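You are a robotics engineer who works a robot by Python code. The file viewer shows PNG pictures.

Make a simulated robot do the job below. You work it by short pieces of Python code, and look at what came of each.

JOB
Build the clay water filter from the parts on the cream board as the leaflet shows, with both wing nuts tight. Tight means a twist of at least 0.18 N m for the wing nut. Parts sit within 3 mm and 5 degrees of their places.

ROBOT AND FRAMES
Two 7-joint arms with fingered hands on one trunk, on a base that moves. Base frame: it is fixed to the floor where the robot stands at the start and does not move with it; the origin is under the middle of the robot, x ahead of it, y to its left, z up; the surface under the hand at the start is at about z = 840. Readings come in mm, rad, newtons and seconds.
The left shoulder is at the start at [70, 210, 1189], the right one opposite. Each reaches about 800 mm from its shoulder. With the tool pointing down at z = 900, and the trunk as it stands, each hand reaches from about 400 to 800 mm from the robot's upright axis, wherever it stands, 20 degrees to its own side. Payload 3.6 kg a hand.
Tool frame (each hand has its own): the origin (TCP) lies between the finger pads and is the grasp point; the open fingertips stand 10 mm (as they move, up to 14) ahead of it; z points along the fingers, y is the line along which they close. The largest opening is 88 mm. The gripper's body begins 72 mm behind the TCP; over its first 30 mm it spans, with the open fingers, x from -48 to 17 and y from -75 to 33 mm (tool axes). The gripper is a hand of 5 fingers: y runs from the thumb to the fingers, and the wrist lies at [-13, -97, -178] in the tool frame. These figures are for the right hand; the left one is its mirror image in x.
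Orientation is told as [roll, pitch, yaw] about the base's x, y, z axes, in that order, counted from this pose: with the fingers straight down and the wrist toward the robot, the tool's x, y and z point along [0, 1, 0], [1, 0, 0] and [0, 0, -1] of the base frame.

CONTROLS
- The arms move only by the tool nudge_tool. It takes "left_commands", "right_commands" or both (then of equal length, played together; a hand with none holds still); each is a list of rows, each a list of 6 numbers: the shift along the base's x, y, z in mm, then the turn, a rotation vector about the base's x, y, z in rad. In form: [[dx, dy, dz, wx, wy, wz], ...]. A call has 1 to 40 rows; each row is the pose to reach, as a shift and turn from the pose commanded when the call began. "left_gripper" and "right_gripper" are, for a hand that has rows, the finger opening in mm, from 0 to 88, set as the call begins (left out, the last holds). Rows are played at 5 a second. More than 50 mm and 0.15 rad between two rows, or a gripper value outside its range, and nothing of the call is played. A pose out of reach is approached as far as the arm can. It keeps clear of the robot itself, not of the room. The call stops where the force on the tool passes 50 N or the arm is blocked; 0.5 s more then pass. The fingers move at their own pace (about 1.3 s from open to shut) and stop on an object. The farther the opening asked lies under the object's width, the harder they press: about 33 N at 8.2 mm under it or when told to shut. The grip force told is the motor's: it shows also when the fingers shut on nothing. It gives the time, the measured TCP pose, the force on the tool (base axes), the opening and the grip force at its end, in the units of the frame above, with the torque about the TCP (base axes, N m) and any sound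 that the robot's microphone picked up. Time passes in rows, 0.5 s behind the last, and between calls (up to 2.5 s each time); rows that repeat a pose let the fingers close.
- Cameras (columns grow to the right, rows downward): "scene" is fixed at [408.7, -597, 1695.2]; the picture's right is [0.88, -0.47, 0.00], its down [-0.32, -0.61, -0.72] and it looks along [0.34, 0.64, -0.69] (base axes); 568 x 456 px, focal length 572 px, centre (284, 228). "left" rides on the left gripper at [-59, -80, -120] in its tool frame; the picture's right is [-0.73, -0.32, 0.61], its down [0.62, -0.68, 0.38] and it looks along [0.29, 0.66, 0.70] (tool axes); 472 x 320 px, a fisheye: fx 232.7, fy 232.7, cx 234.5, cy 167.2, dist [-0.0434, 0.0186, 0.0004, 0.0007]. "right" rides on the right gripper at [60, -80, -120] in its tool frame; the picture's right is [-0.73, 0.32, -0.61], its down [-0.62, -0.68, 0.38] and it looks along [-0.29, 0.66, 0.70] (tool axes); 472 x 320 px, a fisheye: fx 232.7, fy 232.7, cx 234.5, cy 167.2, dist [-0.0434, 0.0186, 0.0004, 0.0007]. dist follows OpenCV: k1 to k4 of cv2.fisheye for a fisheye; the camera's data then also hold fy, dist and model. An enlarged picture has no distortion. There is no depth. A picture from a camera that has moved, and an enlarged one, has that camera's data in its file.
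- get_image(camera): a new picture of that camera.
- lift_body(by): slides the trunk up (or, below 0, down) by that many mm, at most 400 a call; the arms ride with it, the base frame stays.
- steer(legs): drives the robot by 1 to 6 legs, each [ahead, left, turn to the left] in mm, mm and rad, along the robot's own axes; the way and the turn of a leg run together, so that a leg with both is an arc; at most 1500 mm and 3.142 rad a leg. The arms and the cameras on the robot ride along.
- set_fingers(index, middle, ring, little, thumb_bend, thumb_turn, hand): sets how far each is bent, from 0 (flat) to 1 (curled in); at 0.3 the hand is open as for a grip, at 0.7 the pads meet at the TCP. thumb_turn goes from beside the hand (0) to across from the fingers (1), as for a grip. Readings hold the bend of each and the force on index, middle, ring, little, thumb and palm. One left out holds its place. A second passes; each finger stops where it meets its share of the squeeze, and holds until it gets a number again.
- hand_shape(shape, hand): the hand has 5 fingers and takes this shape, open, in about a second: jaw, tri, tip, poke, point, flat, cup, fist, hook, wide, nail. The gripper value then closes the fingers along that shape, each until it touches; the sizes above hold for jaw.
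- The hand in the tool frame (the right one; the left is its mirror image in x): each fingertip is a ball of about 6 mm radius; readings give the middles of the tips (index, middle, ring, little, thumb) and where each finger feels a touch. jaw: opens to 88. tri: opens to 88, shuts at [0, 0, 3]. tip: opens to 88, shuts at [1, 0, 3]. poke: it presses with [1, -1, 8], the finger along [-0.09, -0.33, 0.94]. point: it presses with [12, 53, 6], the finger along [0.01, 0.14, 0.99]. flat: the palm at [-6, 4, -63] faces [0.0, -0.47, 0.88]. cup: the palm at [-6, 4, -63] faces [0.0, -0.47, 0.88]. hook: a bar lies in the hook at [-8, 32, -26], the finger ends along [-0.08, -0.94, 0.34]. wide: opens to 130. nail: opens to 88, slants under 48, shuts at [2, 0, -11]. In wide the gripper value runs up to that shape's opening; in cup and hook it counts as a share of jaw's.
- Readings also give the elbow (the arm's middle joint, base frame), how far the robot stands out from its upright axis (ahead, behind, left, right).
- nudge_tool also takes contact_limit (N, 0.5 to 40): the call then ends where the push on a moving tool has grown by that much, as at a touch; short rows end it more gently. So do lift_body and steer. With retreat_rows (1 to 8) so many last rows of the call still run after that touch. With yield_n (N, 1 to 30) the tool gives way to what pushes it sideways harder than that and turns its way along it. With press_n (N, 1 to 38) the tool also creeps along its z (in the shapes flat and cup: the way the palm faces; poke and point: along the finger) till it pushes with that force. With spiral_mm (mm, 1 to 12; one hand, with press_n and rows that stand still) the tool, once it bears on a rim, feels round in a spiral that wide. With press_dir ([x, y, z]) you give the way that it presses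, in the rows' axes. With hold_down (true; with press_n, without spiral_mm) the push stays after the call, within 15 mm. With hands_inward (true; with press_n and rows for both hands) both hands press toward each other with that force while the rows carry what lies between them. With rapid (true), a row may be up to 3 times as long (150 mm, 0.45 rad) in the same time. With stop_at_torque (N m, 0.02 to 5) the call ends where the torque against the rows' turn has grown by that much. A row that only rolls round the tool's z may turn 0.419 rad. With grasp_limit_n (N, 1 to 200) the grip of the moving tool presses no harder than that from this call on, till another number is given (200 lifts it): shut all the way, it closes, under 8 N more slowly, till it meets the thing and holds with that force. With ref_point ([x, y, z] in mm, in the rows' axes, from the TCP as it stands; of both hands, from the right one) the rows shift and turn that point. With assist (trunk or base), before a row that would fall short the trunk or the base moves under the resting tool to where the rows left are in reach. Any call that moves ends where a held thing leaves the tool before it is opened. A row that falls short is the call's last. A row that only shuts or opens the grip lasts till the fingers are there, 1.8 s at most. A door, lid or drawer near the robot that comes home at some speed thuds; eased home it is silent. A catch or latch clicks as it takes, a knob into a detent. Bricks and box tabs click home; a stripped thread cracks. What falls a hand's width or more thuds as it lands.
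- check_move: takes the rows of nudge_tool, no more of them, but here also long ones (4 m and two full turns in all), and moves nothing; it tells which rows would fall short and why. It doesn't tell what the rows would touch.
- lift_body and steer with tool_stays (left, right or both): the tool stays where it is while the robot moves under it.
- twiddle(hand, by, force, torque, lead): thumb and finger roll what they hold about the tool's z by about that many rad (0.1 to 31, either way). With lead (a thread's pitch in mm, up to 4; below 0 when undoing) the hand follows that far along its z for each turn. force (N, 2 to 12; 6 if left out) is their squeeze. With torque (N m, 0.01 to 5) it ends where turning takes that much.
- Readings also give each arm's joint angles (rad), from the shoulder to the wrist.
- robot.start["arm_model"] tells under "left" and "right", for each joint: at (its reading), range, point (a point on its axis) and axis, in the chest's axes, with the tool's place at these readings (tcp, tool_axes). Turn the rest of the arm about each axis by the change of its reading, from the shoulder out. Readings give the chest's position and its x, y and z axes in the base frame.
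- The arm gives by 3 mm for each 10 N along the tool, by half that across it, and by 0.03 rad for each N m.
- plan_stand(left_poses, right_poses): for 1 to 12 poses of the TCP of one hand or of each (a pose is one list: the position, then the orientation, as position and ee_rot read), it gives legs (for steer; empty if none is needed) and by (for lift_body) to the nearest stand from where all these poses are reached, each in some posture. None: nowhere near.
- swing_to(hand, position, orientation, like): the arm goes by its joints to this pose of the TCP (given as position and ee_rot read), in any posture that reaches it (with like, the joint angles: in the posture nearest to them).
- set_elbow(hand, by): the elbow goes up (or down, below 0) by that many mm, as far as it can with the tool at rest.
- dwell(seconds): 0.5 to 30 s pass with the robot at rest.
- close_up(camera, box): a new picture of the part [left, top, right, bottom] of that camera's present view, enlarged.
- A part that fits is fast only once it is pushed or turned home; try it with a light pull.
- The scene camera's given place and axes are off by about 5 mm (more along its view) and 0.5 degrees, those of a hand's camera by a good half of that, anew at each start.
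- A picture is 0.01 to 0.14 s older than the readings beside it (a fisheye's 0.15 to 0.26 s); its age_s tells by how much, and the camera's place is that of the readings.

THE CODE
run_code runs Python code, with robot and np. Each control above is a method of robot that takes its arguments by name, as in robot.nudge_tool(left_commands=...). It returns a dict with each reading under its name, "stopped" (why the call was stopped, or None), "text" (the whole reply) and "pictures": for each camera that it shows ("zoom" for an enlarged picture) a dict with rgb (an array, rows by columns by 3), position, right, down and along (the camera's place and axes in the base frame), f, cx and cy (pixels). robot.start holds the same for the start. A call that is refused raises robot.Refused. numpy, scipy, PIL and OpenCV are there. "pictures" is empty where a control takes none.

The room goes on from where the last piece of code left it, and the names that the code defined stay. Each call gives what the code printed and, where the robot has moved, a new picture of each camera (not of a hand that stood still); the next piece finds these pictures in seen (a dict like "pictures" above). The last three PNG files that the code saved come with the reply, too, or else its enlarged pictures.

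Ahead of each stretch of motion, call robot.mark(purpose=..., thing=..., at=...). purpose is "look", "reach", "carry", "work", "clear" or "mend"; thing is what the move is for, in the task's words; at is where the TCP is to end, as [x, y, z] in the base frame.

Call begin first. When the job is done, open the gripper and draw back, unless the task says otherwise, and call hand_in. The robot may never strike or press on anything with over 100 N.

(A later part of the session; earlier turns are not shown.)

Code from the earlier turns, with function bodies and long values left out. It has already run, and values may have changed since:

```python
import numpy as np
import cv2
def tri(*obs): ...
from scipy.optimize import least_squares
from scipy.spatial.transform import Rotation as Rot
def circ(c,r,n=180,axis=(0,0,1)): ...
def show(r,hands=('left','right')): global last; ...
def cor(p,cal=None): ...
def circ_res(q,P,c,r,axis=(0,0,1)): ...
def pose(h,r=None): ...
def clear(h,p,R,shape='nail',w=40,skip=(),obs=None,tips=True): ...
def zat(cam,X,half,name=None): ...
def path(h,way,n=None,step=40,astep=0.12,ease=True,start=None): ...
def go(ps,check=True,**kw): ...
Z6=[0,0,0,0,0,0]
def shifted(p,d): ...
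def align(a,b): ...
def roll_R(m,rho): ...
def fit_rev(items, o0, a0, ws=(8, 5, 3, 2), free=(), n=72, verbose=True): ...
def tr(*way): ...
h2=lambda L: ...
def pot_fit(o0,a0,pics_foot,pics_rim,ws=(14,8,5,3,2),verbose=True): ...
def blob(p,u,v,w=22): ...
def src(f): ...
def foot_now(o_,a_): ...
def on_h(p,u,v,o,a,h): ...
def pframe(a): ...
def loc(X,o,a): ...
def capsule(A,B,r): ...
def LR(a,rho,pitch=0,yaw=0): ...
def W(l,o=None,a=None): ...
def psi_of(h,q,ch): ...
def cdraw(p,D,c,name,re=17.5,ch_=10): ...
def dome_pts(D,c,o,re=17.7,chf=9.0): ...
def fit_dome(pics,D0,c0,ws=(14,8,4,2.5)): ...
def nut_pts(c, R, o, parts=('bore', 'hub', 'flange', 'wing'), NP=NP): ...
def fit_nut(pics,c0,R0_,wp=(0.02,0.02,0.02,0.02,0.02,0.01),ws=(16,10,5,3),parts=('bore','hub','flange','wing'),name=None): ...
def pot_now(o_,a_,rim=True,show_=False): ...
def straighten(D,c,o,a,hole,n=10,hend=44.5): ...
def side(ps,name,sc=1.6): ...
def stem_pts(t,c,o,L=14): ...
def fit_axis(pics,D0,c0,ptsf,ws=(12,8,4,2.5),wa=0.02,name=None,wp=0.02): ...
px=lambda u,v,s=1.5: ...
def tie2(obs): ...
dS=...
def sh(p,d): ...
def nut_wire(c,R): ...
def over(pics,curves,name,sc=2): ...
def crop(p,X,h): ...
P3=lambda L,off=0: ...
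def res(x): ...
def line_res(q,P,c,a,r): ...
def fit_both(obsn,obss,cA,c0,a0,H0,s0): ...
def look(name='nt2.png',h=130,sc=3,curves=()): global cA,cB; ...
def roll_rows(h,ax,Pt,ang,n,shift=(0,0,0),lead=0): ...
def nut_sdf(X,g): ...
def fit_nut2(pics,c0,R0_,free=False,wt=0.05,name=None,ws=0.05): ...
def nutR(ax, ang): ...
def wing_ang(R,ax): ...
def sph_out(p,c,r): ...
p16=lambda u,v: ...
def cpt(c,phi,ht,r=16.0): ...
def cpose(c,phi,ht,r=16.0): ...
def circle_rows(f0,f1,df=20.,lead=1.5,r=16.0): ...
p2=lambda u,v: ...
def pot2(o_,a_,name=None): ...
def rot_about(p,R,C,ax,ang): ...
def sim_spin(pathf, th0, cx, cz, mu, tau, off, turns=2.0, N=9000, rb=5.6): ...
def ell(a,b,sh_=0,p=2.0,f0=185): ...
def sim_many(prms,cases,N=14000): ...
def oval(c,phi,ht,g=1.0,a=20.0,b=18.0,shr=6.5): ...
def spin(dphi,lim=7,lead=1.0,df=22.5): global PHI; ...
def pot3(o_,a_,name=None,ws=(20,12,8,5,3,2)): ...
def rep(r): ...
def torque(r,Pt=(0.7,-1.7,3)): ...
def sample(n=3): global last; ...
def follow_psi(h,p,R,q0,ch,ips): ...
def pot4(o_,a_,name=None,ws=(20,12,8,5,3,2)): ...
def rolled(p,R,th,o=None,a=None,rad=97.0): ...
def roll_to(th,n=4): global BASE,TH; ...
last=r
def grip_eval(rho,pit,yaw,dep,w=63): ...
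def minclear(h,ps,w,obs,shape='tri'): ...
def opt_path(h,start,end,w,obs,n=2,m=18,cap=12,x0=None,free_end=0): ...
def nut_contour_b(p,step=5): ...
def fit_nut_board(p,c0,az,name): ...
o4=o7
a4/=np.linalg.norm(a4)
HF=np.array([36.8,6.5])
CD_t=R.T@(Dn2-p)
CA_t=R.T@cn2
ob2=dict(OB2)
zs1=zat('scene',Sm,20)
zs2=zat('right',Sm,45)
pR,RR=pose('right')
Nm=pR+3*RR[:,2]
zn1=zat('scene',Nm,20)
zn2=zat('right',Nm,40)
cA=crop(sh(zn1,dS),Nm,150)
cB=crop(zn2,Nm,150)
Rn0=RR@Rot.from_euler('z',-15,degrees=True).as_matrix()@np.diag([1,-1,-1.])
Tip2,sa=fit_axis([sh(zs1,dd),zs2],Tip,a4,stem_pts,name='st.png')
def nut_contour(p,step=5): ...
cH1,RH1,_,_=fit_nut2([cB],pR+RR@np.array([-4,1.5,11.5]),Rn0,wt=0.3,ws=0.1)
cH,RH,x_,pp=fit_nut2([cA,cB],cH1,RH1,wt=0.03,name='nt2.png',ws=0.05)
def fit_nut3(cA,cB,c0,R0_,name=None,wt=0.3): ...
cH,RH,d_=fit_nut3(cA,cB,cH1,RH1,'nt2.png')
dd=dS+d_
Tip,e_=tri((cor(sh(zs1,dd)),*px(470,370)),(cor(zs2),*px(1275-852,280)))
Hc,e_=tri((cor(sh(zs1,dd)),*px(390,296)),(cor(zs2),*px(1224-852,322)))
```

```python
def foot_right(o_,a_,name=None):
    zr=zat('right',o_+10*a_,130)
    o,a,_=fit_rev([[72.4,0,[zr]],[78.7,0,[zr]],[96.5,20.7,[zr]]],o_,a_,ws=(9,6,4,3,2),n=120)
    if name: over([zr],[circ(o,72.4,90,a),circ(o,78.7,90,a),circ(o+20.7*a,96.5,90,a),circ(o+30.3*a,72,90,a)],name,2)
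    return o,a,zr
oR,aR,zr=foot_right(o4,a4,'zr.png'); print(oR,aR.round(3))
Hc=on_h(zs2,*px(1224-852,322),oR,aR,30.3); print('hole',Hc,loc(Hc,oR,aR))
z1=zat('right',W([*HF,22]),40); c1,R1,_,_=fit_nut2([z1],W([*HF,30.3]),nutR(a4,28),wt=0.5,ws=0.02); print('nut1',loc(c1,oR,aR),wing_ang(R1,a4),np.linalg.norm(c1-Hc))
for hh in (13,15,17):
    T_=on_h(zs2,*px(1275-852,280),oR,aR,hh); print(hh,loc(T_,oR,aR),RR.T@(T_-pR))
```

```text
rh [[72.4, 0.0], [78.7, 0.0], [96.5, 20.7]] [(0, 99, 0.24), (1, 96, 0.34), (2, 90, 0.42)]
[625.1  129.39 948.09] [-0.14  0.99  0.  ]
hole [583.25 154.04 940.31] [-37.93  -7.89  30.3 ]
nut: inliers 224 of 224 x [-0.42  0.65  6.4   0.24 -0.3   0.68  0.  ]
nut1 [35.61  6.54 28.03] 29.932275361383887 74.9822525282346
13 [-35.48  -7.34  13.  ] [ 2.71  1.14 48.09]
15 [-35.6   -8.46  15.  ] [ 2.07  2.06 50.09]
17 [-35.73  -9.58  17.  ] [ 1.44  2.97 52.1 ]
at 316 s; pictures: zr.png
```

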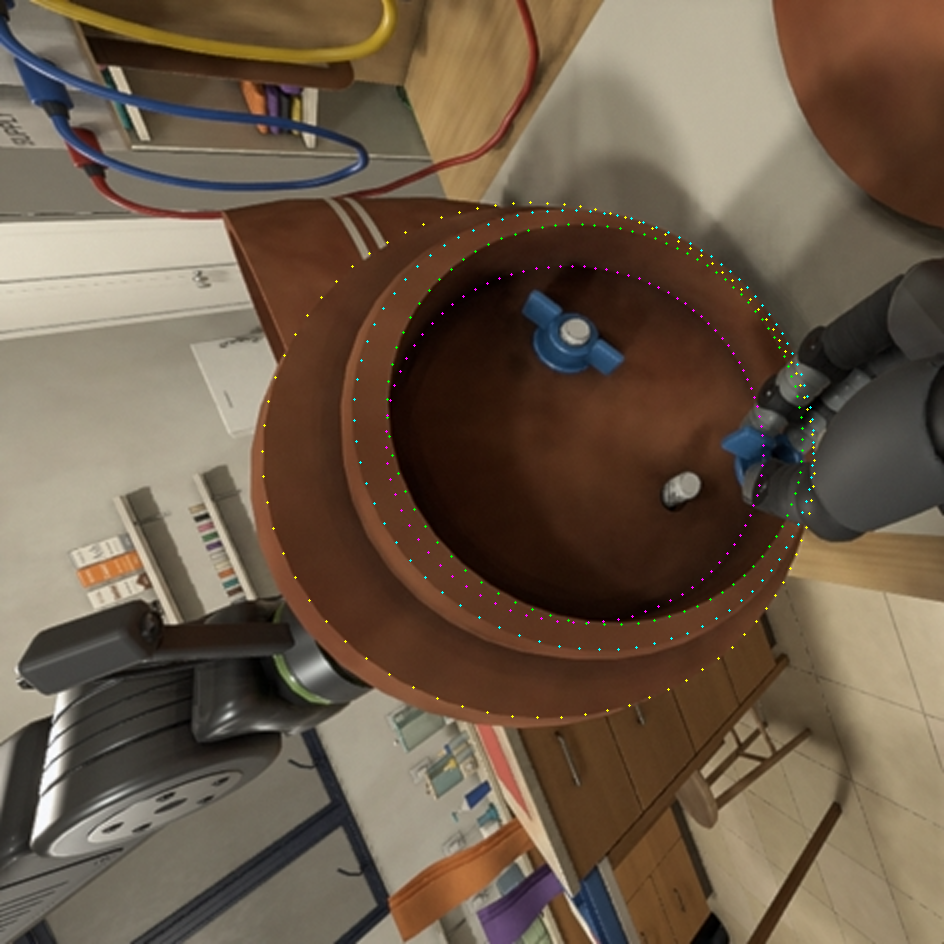

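```python
axs=a4.copy(); e1,e2=pframe(axs); cnt=RR.T@(cH-pR); ant=RR.T@RH[:,2]
Tip=W([-36.0,-7.8,13.3],oR,aR)
Rs0=roll_R(axs,45); Rs0=align(Rs0@(-ant*0.7+0.3*np.array([0,0,1.])),axs)@Rs0
tgt=Tip-5*axs-Rs0@cnt; pL,RL=pose('left')
PR=path('right',[(tgt-10*axs,Rs0),(tgt,Rs0)],n=6,step=10)
PL=[(pL+(-2.2*axs-0.5*e1)*min(1,(i+1)/3),RL) for i in range(len(PR)+1)]
print(clear('right',tgt+17*axs,Rs0,'tri',10,obs=ob2,tips=False))
robot.mark(purpose='carry',thing='second wing nut onto the near candle stem',at=[float(v) for v in tgt.round()])
r=go({'left':PL,'right':PR+[PR[-1]]}); print(tgt,r['right_fingertips'])
H_=W([-37.9,-7.9,30.3],oR,aR)
look(h=150,sc=2.5)
```

```text
{'lower': (219.9, 42), 'lid': (61.2, 43), 'tap': (292.9, 42), 'bars': (35.8, 49), 'back': (215.8, 40), 'board': (43.4, 49), 'pot': (10.4, 39)}
t 318.1 stopped: None
left pos [570.4, 241.7, 941.3] rot [-0.59, 0.9, 0.508] F [-0.4, 0.7, -0.6] M [-0.09, -0.01, -0.06] w 45.2 gf 14.1
   q [1.672, 0.719, -2.334, 1.869, 1.651, -0.417, 1.916] ff [6.0, 7.3, 0.0, 0.0, 13.2, 0.0]
right pos [590.3, 123.6, 947.6] rot [1.543, 0.783, 0.126] F [-0.4, -1.0, 0.7] M [-0.01, 0.01, 0.01] w 7.5 gf 14.1
   q [0.871, 0.855, -1.553, 1.707, 2.396, -0.229, 0.738] ff [1.5, 11.1, 0.0, 0.0, 11.6, 0.1]
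TEXT: left joints allow a turn about the tool's z of: [2.443, -1.571] | right joints allow a turn about the tool's z of: [1.571, -1.745]
[591.54 121.53 947.63] [[7.5, 5.4, 2.6], [-6.8, 12.4, 3.4], [-21.0, -3.9, -54.4], [-31.5, -3.9, -58.6], [-1.5, -10.6, 1.9]]
at 318 s; pictures: scene, right, nt2.png
```

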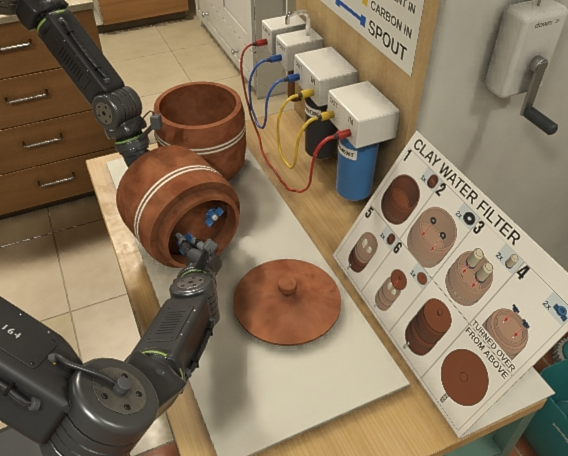

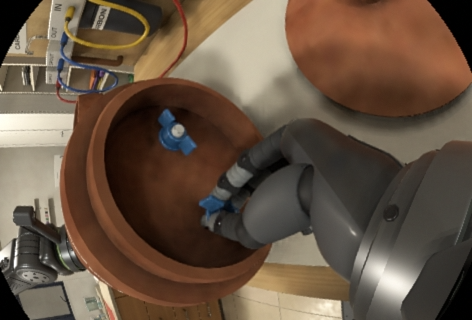

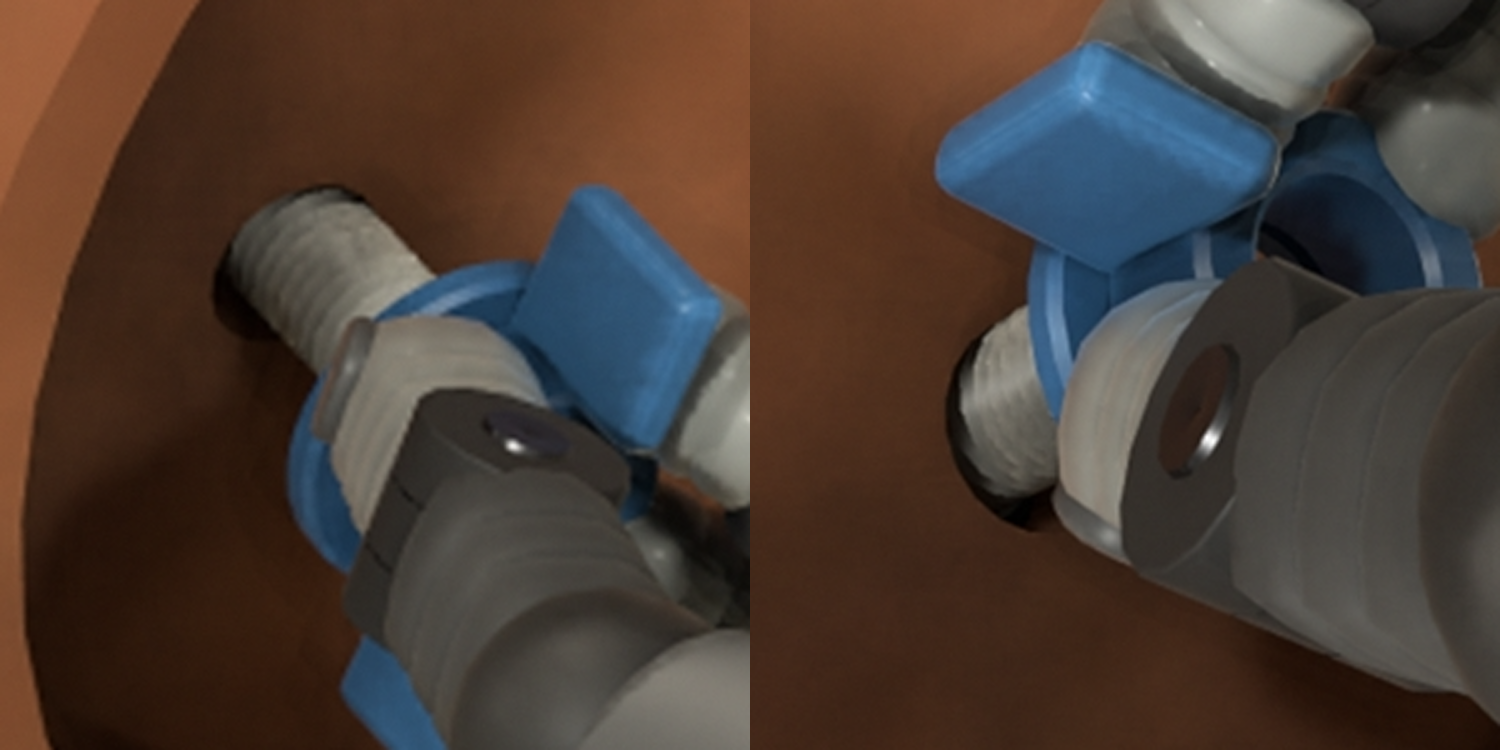

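```python
pR,RR=pose('right'); oR,aR,zr=foot_right(oR,aR); print(oR,aR.round(3))
cH,RH,d_=fit_nut3(cA,cB,pR+RR@cnt,RR@Rot.from_euler('z',-15,degrees=True).as_matrix()@np.diag([1,-1,-1.]),None); print('nut in tool',RR.T@(cH-pR),RR.T@RH[:,2],'in pot',loc(cH,oR,aR))
cb,Rb,_,_=fit_nut2([cB],pR+RR@cnt,RH,wt=0.3,ws=0.1); print('right only',RR.T@(cb-pR),loc(cb,oR,aR))
P25=lambda L,off=0:(np.array(L,float)-[off,0]+.5)/2.5-.5
cA2=shifted(cA,d_)
obss=[(cA2,P25([(228,270),(265,322),(315,373),(365,205),(400,238),(433,272)]),'s'),
      (cA2,P25([(213,300),(222,255),(255,212),(320,185),(355,192),(228,332),(255,340)]),'hole'),
      (cB,P25([(990,330),(1025,307),(1020,496),(1052,483)],750),'s'),
      (cB,P25([(946,420),(957,368),(985,332),(958,480),(990,518),(1030,531)],750),'hole')]
for fixh in (None,30.3):
    def res(x):
        H=W(x[:3],oR,aR); b=axs+x[3]/100*e1+x[4]/100*e2; b/=np.linalg.norm(b); out=[]
        for p,P,k in obss:
            q=cor(p)
            out.append(line_res(q,P,H+x[5]*e1+x[6]*e2,b,4.85) if k=='s' else circ_res(q,P,H,6.3,axs))
        return np.concatenate(out+[x[3:5]*0.05,x[5:7]*0.1,[(x[2]-30.3)*(5 if fixh else 0.01)]])
    s=least_squares(res,[-37.9,-7.9,30.3,0,0,1,0],loss='soft_l1',f_scale=0.2); x=s.x; b=axs+x[3]/100*e1+x[4]/100*e2; b/=np.linalg.norm(b)
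    T_=W(x[:3],oR,aR)+x[5]*e1+x[6]*e2-16.8*b; print(fixh,x.round(2),np.abs(s.fun).max().round(2),'tip rel. to nut',loc(T_,cH,axs),loc(T_,cb,axs))
over([cA2,cB],[circ(cH,11.9,60,axs),circ(cH,5,30,axs),np.r_[circ(T_,4.3,20,b),circ(T_+8*b,4.85,30,b),circ(T_+16.8*b,4.85,30,b)]],'nt2.png',2.5)
```

```text
rh [[72.4, 0.0], [78.7, 0.0], [96.5, 20.7]] [(0, 83, 0.21), (1, 79, 0.23), (2, 74, 0.1)]
[624.94 129.16 947.21] [-0.15  0.99 -0.  ]
nut: inliers 69 of 69 x [-0.02  0.18  1.12  0.74  0.26 -1.26  0.  ]
nut: inliers 107 of 107 x [ 1.87  0.27 -1.72 -0.25  0.33 -0.83  0.  ]
rays 13 deg; tie [-1.2 -1.5 -1.7] along right ray 3.8
nut in tool [-7.66  5.75 13.37] [ 0.03  0.03 -1.  ] in pot [-36.33  -9.34  12.97]
nut: inliers 69 of 69 x [-0.19  0.6   1.32 -0.3   0.18 -0.22  0.  ]
right only [-6.32  3.39 10.17] [-37.07  -6.67   9.82]
None [-38.04  -7.59  29.02  -0.99  -0.54   2.11  -2.59] 0.35 tip rel. to nut [ 0.66 -0.77 -0.73] [ 1.42 -3.44  2.41]
30.3 [-37.74  -8.64  30.29  -1.15  -0.43   1.82  -1.61] 0.45 tip rel. to nut [ 0.7  -0.86  0.53] [ 1.46 -3.54  3.67]
at 318 s; pictures: nt2.png
```

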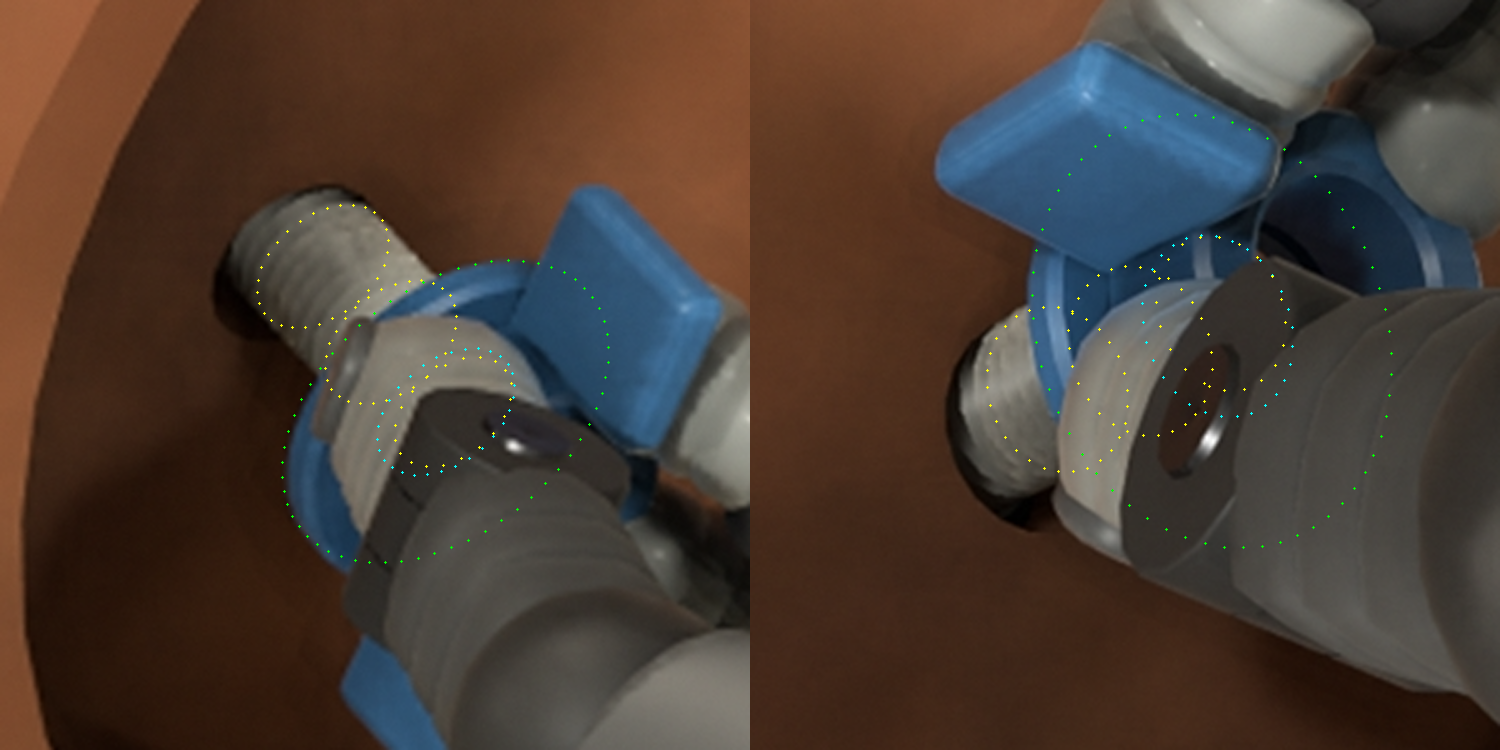

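```python
pR0,RR0=pose('right'); pL0,RL0=pose('left')
robot.mark(purpose='carry',thing='second wing nut onto the near candle stem',at=[float(v) for v in (pR0+12*axs).round()])
rows=[[*map(float,0.3*e1+s_*axs),0,0,0] for s_ in (1.5,3,4.5,6,7.5,9,9,9)]
r=robot.nudge_tool(right_commands=rows,contact_limit=3.5); show(r)
print(r.get('left_mean force'),r.get('right_mean force'),loc(pose('right')[0],pR0,axs),loc(pose('left')[0],pL0,axs),r['right_fingertips'])
look(h=150,sc=2.5)
```

```text
t 319.9 stopped: stopped in row 7 (right hand): the force on the tool changed by as much as was asked; the commanded pose now lies on the row's line, as far along as the tool got
left pos [570.2, 241.9, 941.6] rot [-0.588, 0.9, 0.507] F [-0.3, 0.6, 0.3] M [-0.15, -0.04, -0.06] w 45.3 gf 14.1
   q [1.674, 0.721, -2.334, 1.871, 1.651, -0.417, 1.915] ff [6.9, 6.7, 0.0, 0.0, 13.8, 0.0]
right pos [590.9, 129.2, 947.4] rot [1.543, 0.783, 0.126] F [0.8, 1.0, -0.7] M [0.01, -0.03, 0.01] w 7.5 gf 14.2
   q [0.88, 0.841, -1.567, 1.705, 2.388, -0.216, 0.752] ff [1.3, 11.9, 0.0, 0.1, 11.5, 0.0]
TEXT: right joints allow a turn about the tool's z of: [1.571, -1.745] | stopped in row 7 (right hand): the force on the tool changed by as much as was asked; the commanded pose now lies on the row's line, as far along as the tool got
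None None [ 1.48 -0.2   5.44] [-0.17  0.3   0.23] [[7.5, 5.4, 2.6], [-6.6, 11.9, 2.6], [-21.0, -3.9, -54.4], [-31.5, -3.9, -58.6], [-1.5, -10.6, 1.9]]
at 320 s; pictures: scene, right, nt2.png
```

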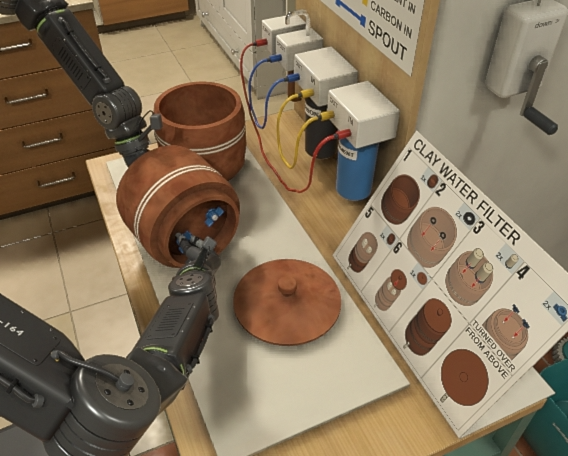

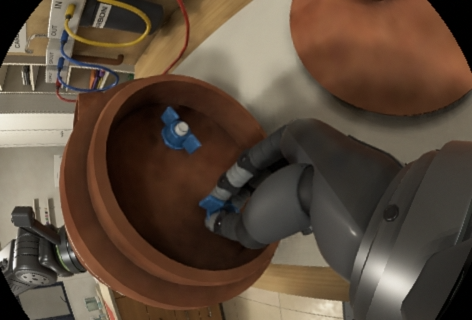

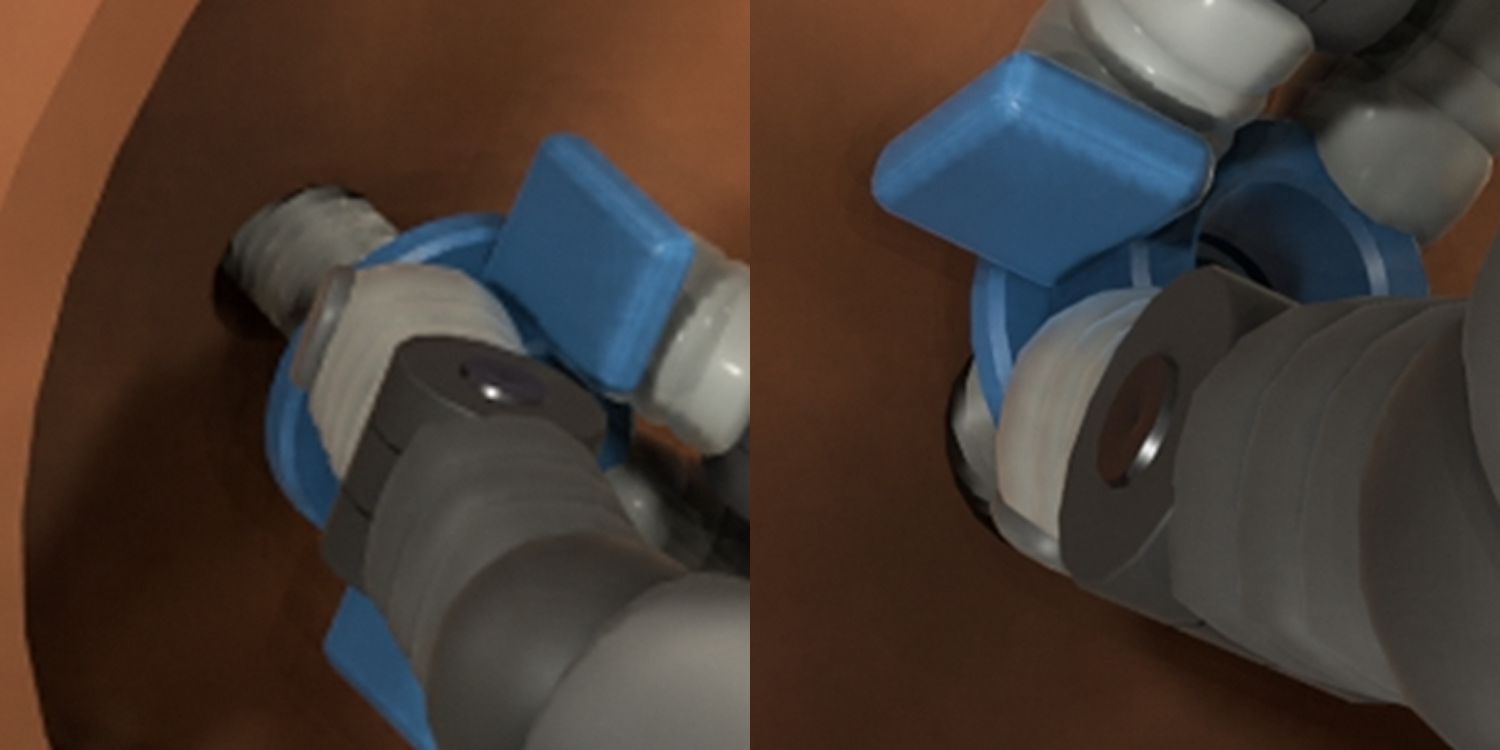

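```python
import inspect
look('nt2.png',130,3)
print(axs,H_,pR0,pL0)
print(pose('right'),pose('left'))
print(last['text'])
```

```text
[-0.16  0.99  0.  ] [583.28 154.04 940.31] [590.3 123.6 947.6] [570.4 241.7 941.3]
(array([590.9, 129.2, 947.4]), array([[ 0.7 ,  0.7 , -0.15],
       [ 0.12,  0.09,  0.99],
       [ 0.71, -0.71, -0.02]])) (array([570.2, 241.9, 941.6]), array([[-0.78,  0.54, -0.3 ],
       [ 0.52,  0.3 , -0.8 ],
       [-0.34, -0.78, -0.52]]))
time: 319.9
left_position: [570.2, 241.9, 941.6]
left_ee_rot: [-0.588, 0.9, 0.507]
left_contact_force: [-0.3, 0.6, 0.3]
left_moment: [-0.15, -0.04, -0.06]
left_gripper_width: 45.3
left_grasp_force: 14.1
left_shape: tri
left_bend: [0.52, 0.5, 1.0, 1.0, 0.48, 1.0]
left_finger forces: [6.9, 6.7, 0.0, 0.0, 13.8, 0.0]
left_fingertips: [[-8.2, 26.1, 3.2], [7.1, 27.6, 4.5], [20.7, -3.9, -55.2], [30.9, -4.2, -59.4], [-0.6, -32.9, 3.0]]
left_touch: [[-7.1, 22.1, 3.2], [6.8, 23.7, 2.6], -, -, [0.0, -28.4, 3.1]]
left_joint angles: [1.674, 0.721, -2.334, 1.871, 1.651, -0.417, 1.915]
left_elbow: [447.0, 555.3, 1297.5]
right_position: [590.9, 129.2, 947.4]
right_ee_rot: [1.543, 0.783, 0.126]
right_contact_force: [0.8, 1.0, -0.7]
right_moment: [0.01, -0.03, 0.01]
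right_gripper_width: 7.5
right_grasp_force: 14.2
right_shape: tri
right_bend: [0.7, 0.66, 1.0, 1.0, 0.67, 1.0]
right_finger forces: [1.3, 11.9, 0.0, 0.1, 11.5, 0.0]
right_fingertips: [[7.5, 5.4, 2.6], [-6.6, 11.9, 2.6], [-21.0, -3.9, -54.4], [-31.5, -3.9, -58.6], [-1.5, -10.6, 1.9]]
right_touch: [[6.0, 1.7, 3.1], [-6.8, 9.2, 3.2], -, -, [-1.7, -7.6, 1.3]]
right_joint angles: [0.88, 0.841, -1.567, 1.705, 2.388, -0.216, 0.752]
right_elbow: [372.6, -260.3, 1142.7]
right joints allow a turn about the tool's z of: [1.571, -1.745]
trunk travel left (down, up): [-825.0, 115.0]
robot x, y, heading: [129.3, 158.6, -0.004]
stands out: [507.0, 267.0, 475.0, 485.0]
chest position: [133.3, 160.7, 1289.2]
chest axes: [[1.0, -0.003, -0.0029], [0.003, 1.0, -0.0002], [0.0029, 0.0002, 1.0]]
stopped in row 7 (right hand): the force on the tool changed by as much as was asked; the commanded pose now lies on the row's line, as far along as the tool got
at 320 s; pictures: nt2.png
```

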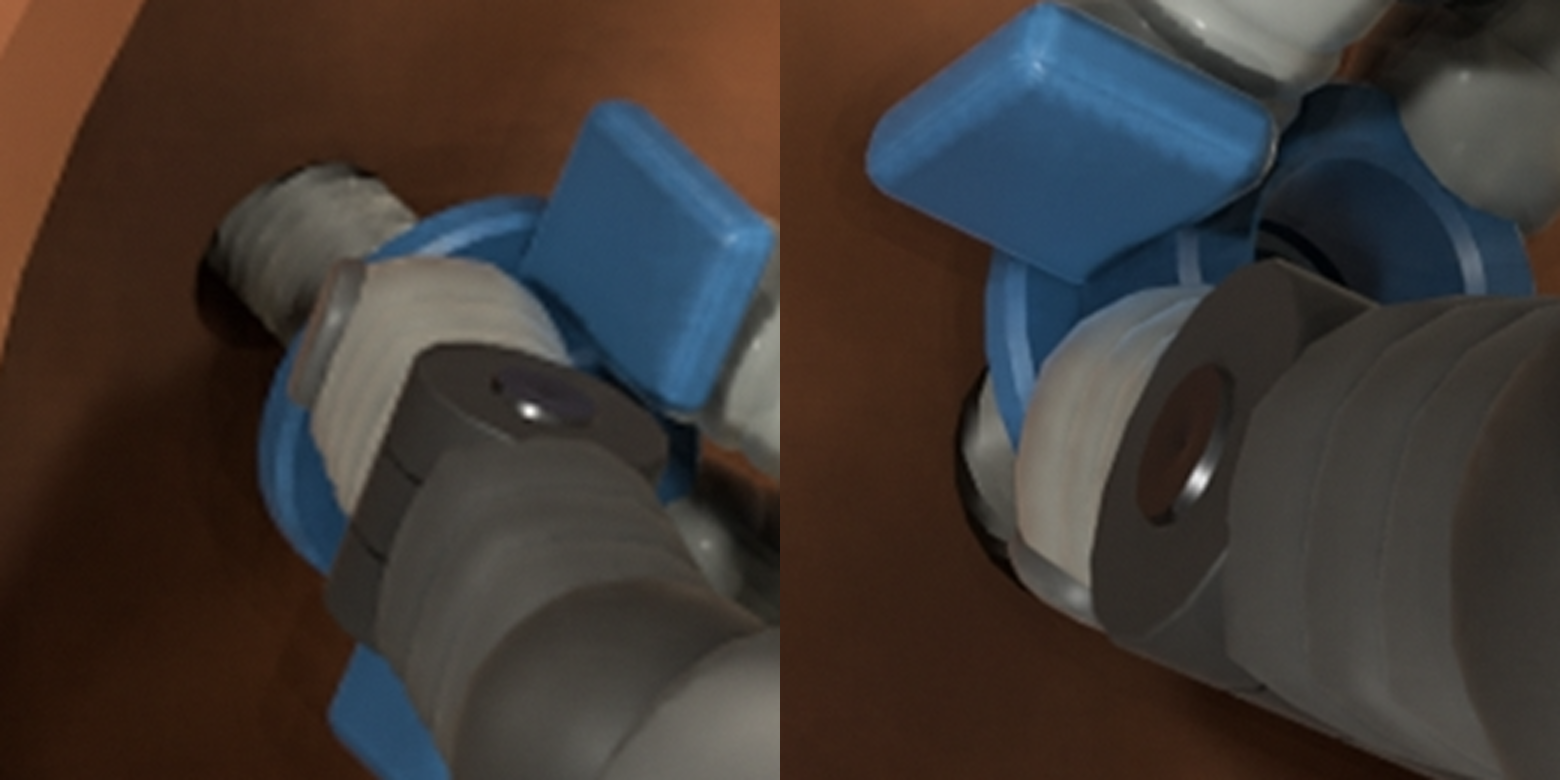

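```python
robot.mark(purpose='carry',thing='second wing nut',at=list(map(float,pose('right')[0]+7*axs)))
r=robot.nudge_tool(right_commands=[Z6]*6,press_n=2.5,press_dir=list(map(float,axs)))
show(r); print((pose('right')[0]-pR0)@axs,(pose('left')[0]-pL0)@axs, r['right_fingertips'],r['right_touch'])
look('nt2.png',130,3)
```

```text
t 321.3 stopped: None
left pos [570.0, 241.9, 941.6] rot [-0.589, 0.898, 0.508] F [-0.8, 1.7, -1.2] M [-0.1, -0.02, -0.07] w 45.3 gf 13.8
   q [1.674, 0.721, -2.334, 1.871, 1.651, -0.419, 1.915] ff [7.0, 6.8, 0.0, 0.2, 13.8, 0.0]
right pos [590.6, 129.3, 946.2] rot [1.543, 0.783, 0.126] F [-0.6, -1.0, -0.8] M [-0.07, 0.0, 0.01] w 9.3 gf 14.2
   q [0.885, 0.836, -1.574, 1.705, 2.384, -0.208, 0.759] ff [0.9, 14.3, 0.0, 0.0, 12.8, 0.0]
TEXT: right joints allow a turn about the tool's z of: [1.571, -1.745]
5.58124816715638 0.2606133263669322 [[7.2, 5.5, 1.8], [-6.6, 11.9, 2.6], [-21.0, -3.9, -54.4], [-31.5, -3.9, -58.6], [0.1, -8.8, 1.7]] [[5.8, 2.9, 2.3], [-7.0, 9.9, 3.0], None, None, [-1.6, -6.6, 1.7]]
at 321 s; pictures: scene, nt2.png
```

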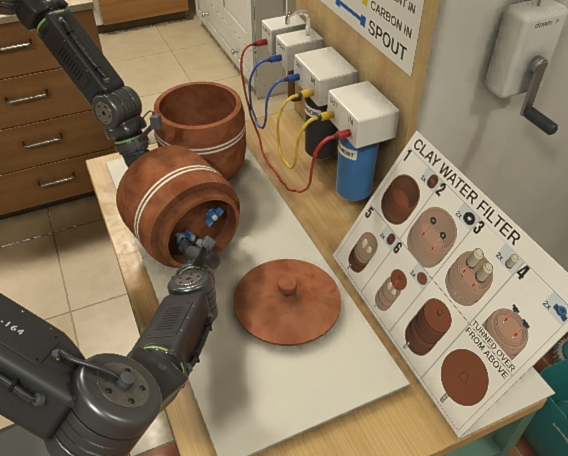

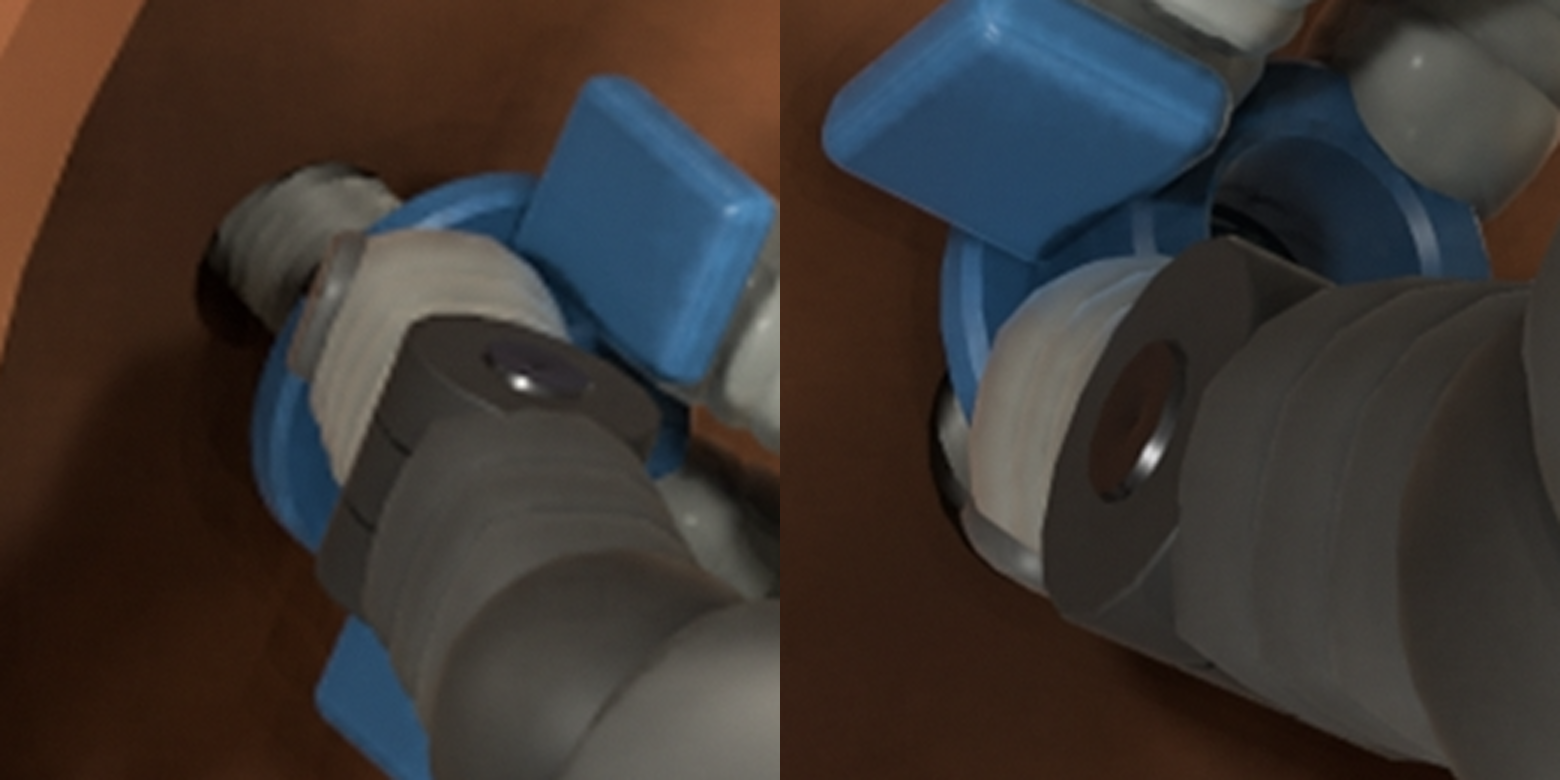

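```python
print(cH,RH,cH1,RH1,H_)
c2,R2,d2=fit_nut3(cA,cB,cH1+6*axs,RH1,name='nf.png')
print(c2,R2[:,2],loc(c2,H_,axs), 'tilt',np.degrees(np.arccos(-R2[:,2]@axs)))
p,R=pose('right'); print('nut in tool',(c2-p)@R, R.T@R2[:,2])
print(loc(c2,oR,aR),loc(H_,oR,aR),loc(H_,o4,a4))
```

```text
[587.07 136.45 937.86] [[ 0.56 -0.81  0.18]
 [ 0.12 -0.14 -0.98]
 [ 0.82  0.57  0.02]] [587.56 100.6  933.73] [[ 0.73 -0.66  0.15]
 [ 0.09 -0.13 -0.99]
 [ 0.67  0.74 -0.03]] [583.28 154.04 940.31]
nut: inliers 24 of 71 x [ 18.48   6.53 -15.81  -1.58  21.86  15.92   0.  ]
nut: inliers 29 of 99 x [ 4.2   3.07  2.89 -0.36  2.8  -3.15  0.  ]
rays 11 deg; tie [-1.3 -0.9 -1.2] along right ray 27.7
[594.29 144.34 934.14] [ 0.32 -0.41  0.85] [  9.34  -6.17 -11.31] tilt 62.717013273866876
nut in tool [-4.23 12.45 14.58] [ 0.78 -0.41 -0.47]
[-27.99 -13.05  19.68] [-37.4   -6.87  30.93] [-37.34  -7.55  27.42]
at 321 s; pictures: nf.png
```

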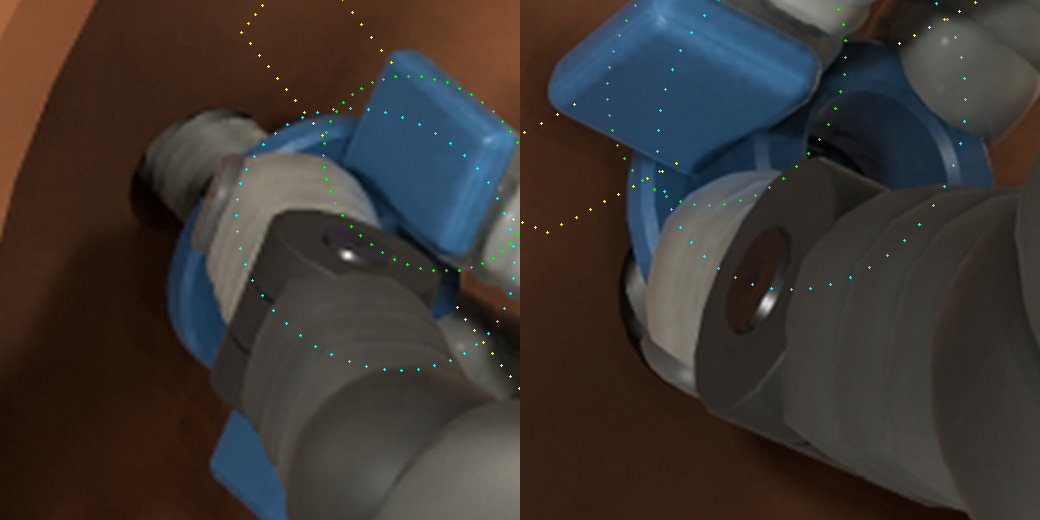

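```python
c2,R2,d2=fit_nut3(cA,cB,cH+6*axs,RH,name='nf.png')
print(c2,R2[:,2],loc(c2,H_,axs), 'tilt',np.degrees(np.arccos(-R2[:,2]@axs)))
p,R=pose('right'); print('nut in tool',(c2-p)@R, R.T@R2[:,2])
print(loc(cH,H_,axs))
```

```text
nut: inliers 69 of 71 x [ 2.85  0.65  1.63  0.55  1.15 -0.47  0.  ]
nut: inliers 98 of 99 x [ 0.86 -0.25 -1.56  0.11  0.23 -0.53  0.  ]
rays 12 deg; tie [-0.7 -0.9 -1.1] along right ray 2.3
[587.37 142.79 939.08] [ 0.24 -0.97  0.06] [  2.26  -1.23 -11.76] tilt 5.859601534777773
nut in tool [-5.72  3.95 13.95] [ 0.09  0.04 -0.99]
[  0.96  -2.45 -17.97]
at 321 s; pictures: nf.png
```

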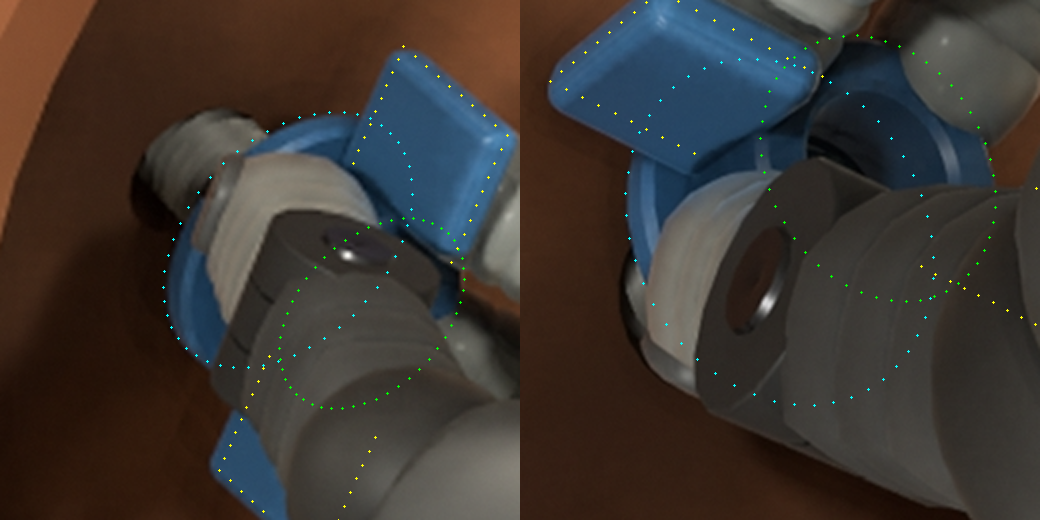

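```python
pl,Rl=pose('left'); ca=Rl@CA_t; cd=pl+Rl@CD_t; print('candle axis',ca,'dome',cd, loc(cd,H_,axs), CA_t,CD_t)
X=c2+8*R2[:,2]
z=zat('right',X,18); side([z],'z.png',2)
```

```text
candle axis [-0.15  0.99 -0.  ] dome [565.92 262.53 940.4 ] [ -0.02   0.09 109.87] [ 0.63  0.22 -0.74] [ 14.24   4.97 -14.7 ]
at 321 s; pictures: z.png
```

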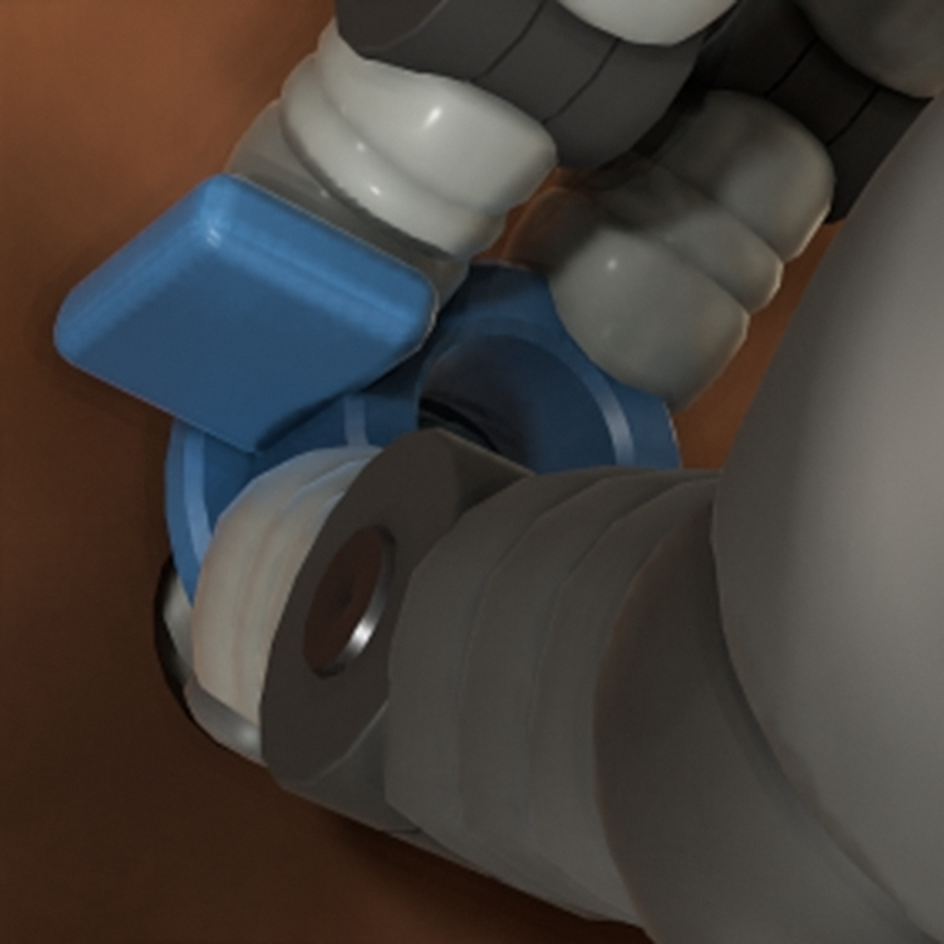

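```python
for wt in (0.3,0.1,0.03):
    for nm,pc in (('right',cB),('scene',cA)):
        c_,R_,_,_=fit_nut2([pc],c2,R2,wt=wt,ws=0.1); print(wt,nm,R_[:,2].round(3),loc(c_,H_,axs))
z=zat('left',cd,70); D_,c_=fit_dome([z],cd,ca); print(D_,c_,loc(D_,H_,axs)); cdraw(z,D_,c_,'cd.png')
```

```text
nut: inliers 71 of 71 x [ 0.76  1.1   1.66 -0.16  0.12  0.02  0.  ]
0.3 right [ 0.24 -0.97  0.07] [  1.98   0.13 -13.37]
nut: inliers 98 of 99 x [ 1.32 -0.06 -0.68  0.02  0.18 -0.33  0.  ]
0.3 scene [ 0.25 -0.97  0.06] [  3.04  -0.24 -10.95]
nut: inliers 71 of 71 x [ 0.76  1.07  1.64 -0.21  0.12  0.04  0.  ]
0.1 right [ 0.24 -0.97  0.07] [  2.     0.11 -13.35]
nut: inliers 98 of 99 x [ 1.33 -0.05 -0.67  0.01  0.18 -0.33  0.  ]
0.1 scene [ 0.25 -0.97  0.06] [  3.04  -0.23 -10.96]
nut: inliers 71 of 71 x [ 0.76  1.06  1.64 -0.21  0.12  0.04  0.  ]
0.03 right [ 0.24 -0.97  0.07] [  2.     0.1  -13.35]
nut: inliers 98 of 99 x [ 1.33 -0.05 -0.67  0.01  0.18 -0.33  0.  ]
0.03 scene [ 0.25 -0.97  0.06] [  3.04  -0.24 -10.96]
dome fit inliers 5 of 5
[565.92 262.53 940.4 ] [-0.15  0.99 -0.  ] [ -0.02   0.09 109.87]
at 321 s; pictures: cd.png
```

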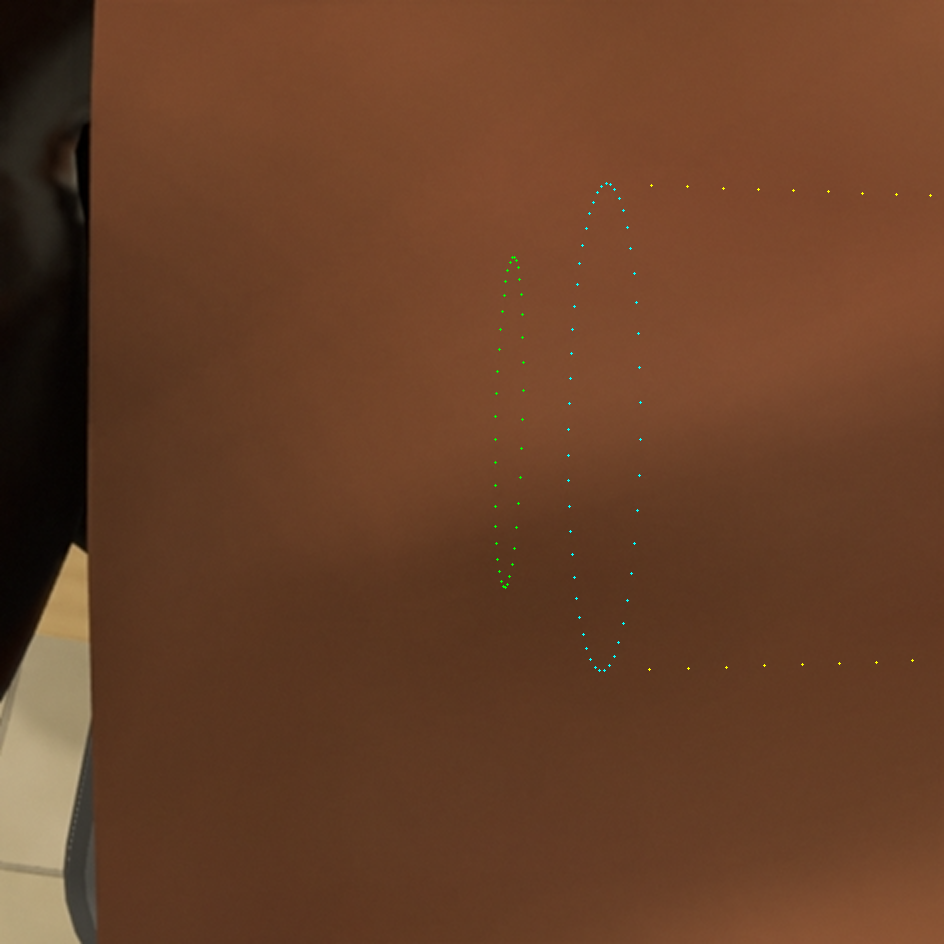

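```python
p,R=pose('right'); n2=np.array([0.245,-0.97,0.065]); n2/=np.linalg.norm(n2)
rv=Rot.from_matrix(align(n2,-axs)).as_rotvec()*0.9; print(np.degrees(np.linalg.norm(rv)))
C=R@np.array([-5.5,3.0,12.5]); e1,e2=pframe(axs)
rows=[]
for t in (0.25,0.5,0.75,1,1,1,1,1,1,1):
    w=rv*t; d=C-Rot.from_rotvec(w).apply(C)-0.5*t*e1; rows.append([*map(float,d),*map(float,w)])
print(np.round(rows[-1],3))
print(robot.check_move(right_commands=rows)['text'])
r=robot.nudge_tool(right_commands=rows,press_n=2.5,press_dir=list(map(float,axs)))
show(r); print((pose('right')[0]-pR0)@axs,(pose('left')[0]-pL0)@axs); rep(r)
look('nt2.png',130,3)
```

```text
5.674392873278596
[-1.42 -0.67 -0.74  0.06  0.01 -0.08]
every row is in reach
right fingertips at the last pose, as now bent (base frame): [[598.0, 134.0, 947.0], [592.0, 134.0, 933.0], [575.0, 75.0, 932.0], [568.0, 71.0, 925.0], [582.0, 132.0, 953.0]]
t 324.0 stopped: None
left pos [570.1, 241.9, 941.5] rot [-0.587, 0.898, 0.505] F [-0.3, 1.1, 0.0] M [-0.12, -0.05, -0.04] w 45.2 gf 14.4
   q [1.672, 0.721, -2.334, 1.871, 1.651, -0.417, 1.913] ff [6.9, 6.8, 0.0, 0.1, 13.8, 0.1]
right pos [589.6, 136.0, 945.0] rot [1.626, 0.785, 0.105] F [1.0, -0.4, -2.4] M [-0.03, -0.03, 0.0] w 8.8 gf 9.9
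   q [0.778, 0.831, -1.487, 1.73, 2.407, -0.141, 0.733] ff [0.9, 10.2, 0.0, 0.0, 8.7, 0.1]
TEXT: right joints allow a turn about the tool's z of: [1.745, -1.745]
12.35510466324045 0.24483356880880197
L [-0.89, 0.82, -0.1] M [-0.12, -0.05, -0.04] | R [0.61, -0.36, -1.7] M [-0.03, -0.03, 0.0] ff [0.9, 10.2, 0.0, 0.0, 8.7, 0.1] w 8.8 gf 9.9
  tips [[8.0, 5.6, 2.8], [-7.9, 11.9, 2.8], [-1.2, -10.3, 1.6]] touch [[6.7, 1.7, 2.2], [-6.6, 9.3, 3.3], None, None, [-1.8, -6.3, 1.8]]
at 324 s; pictures: scene, right, nt2.png
```

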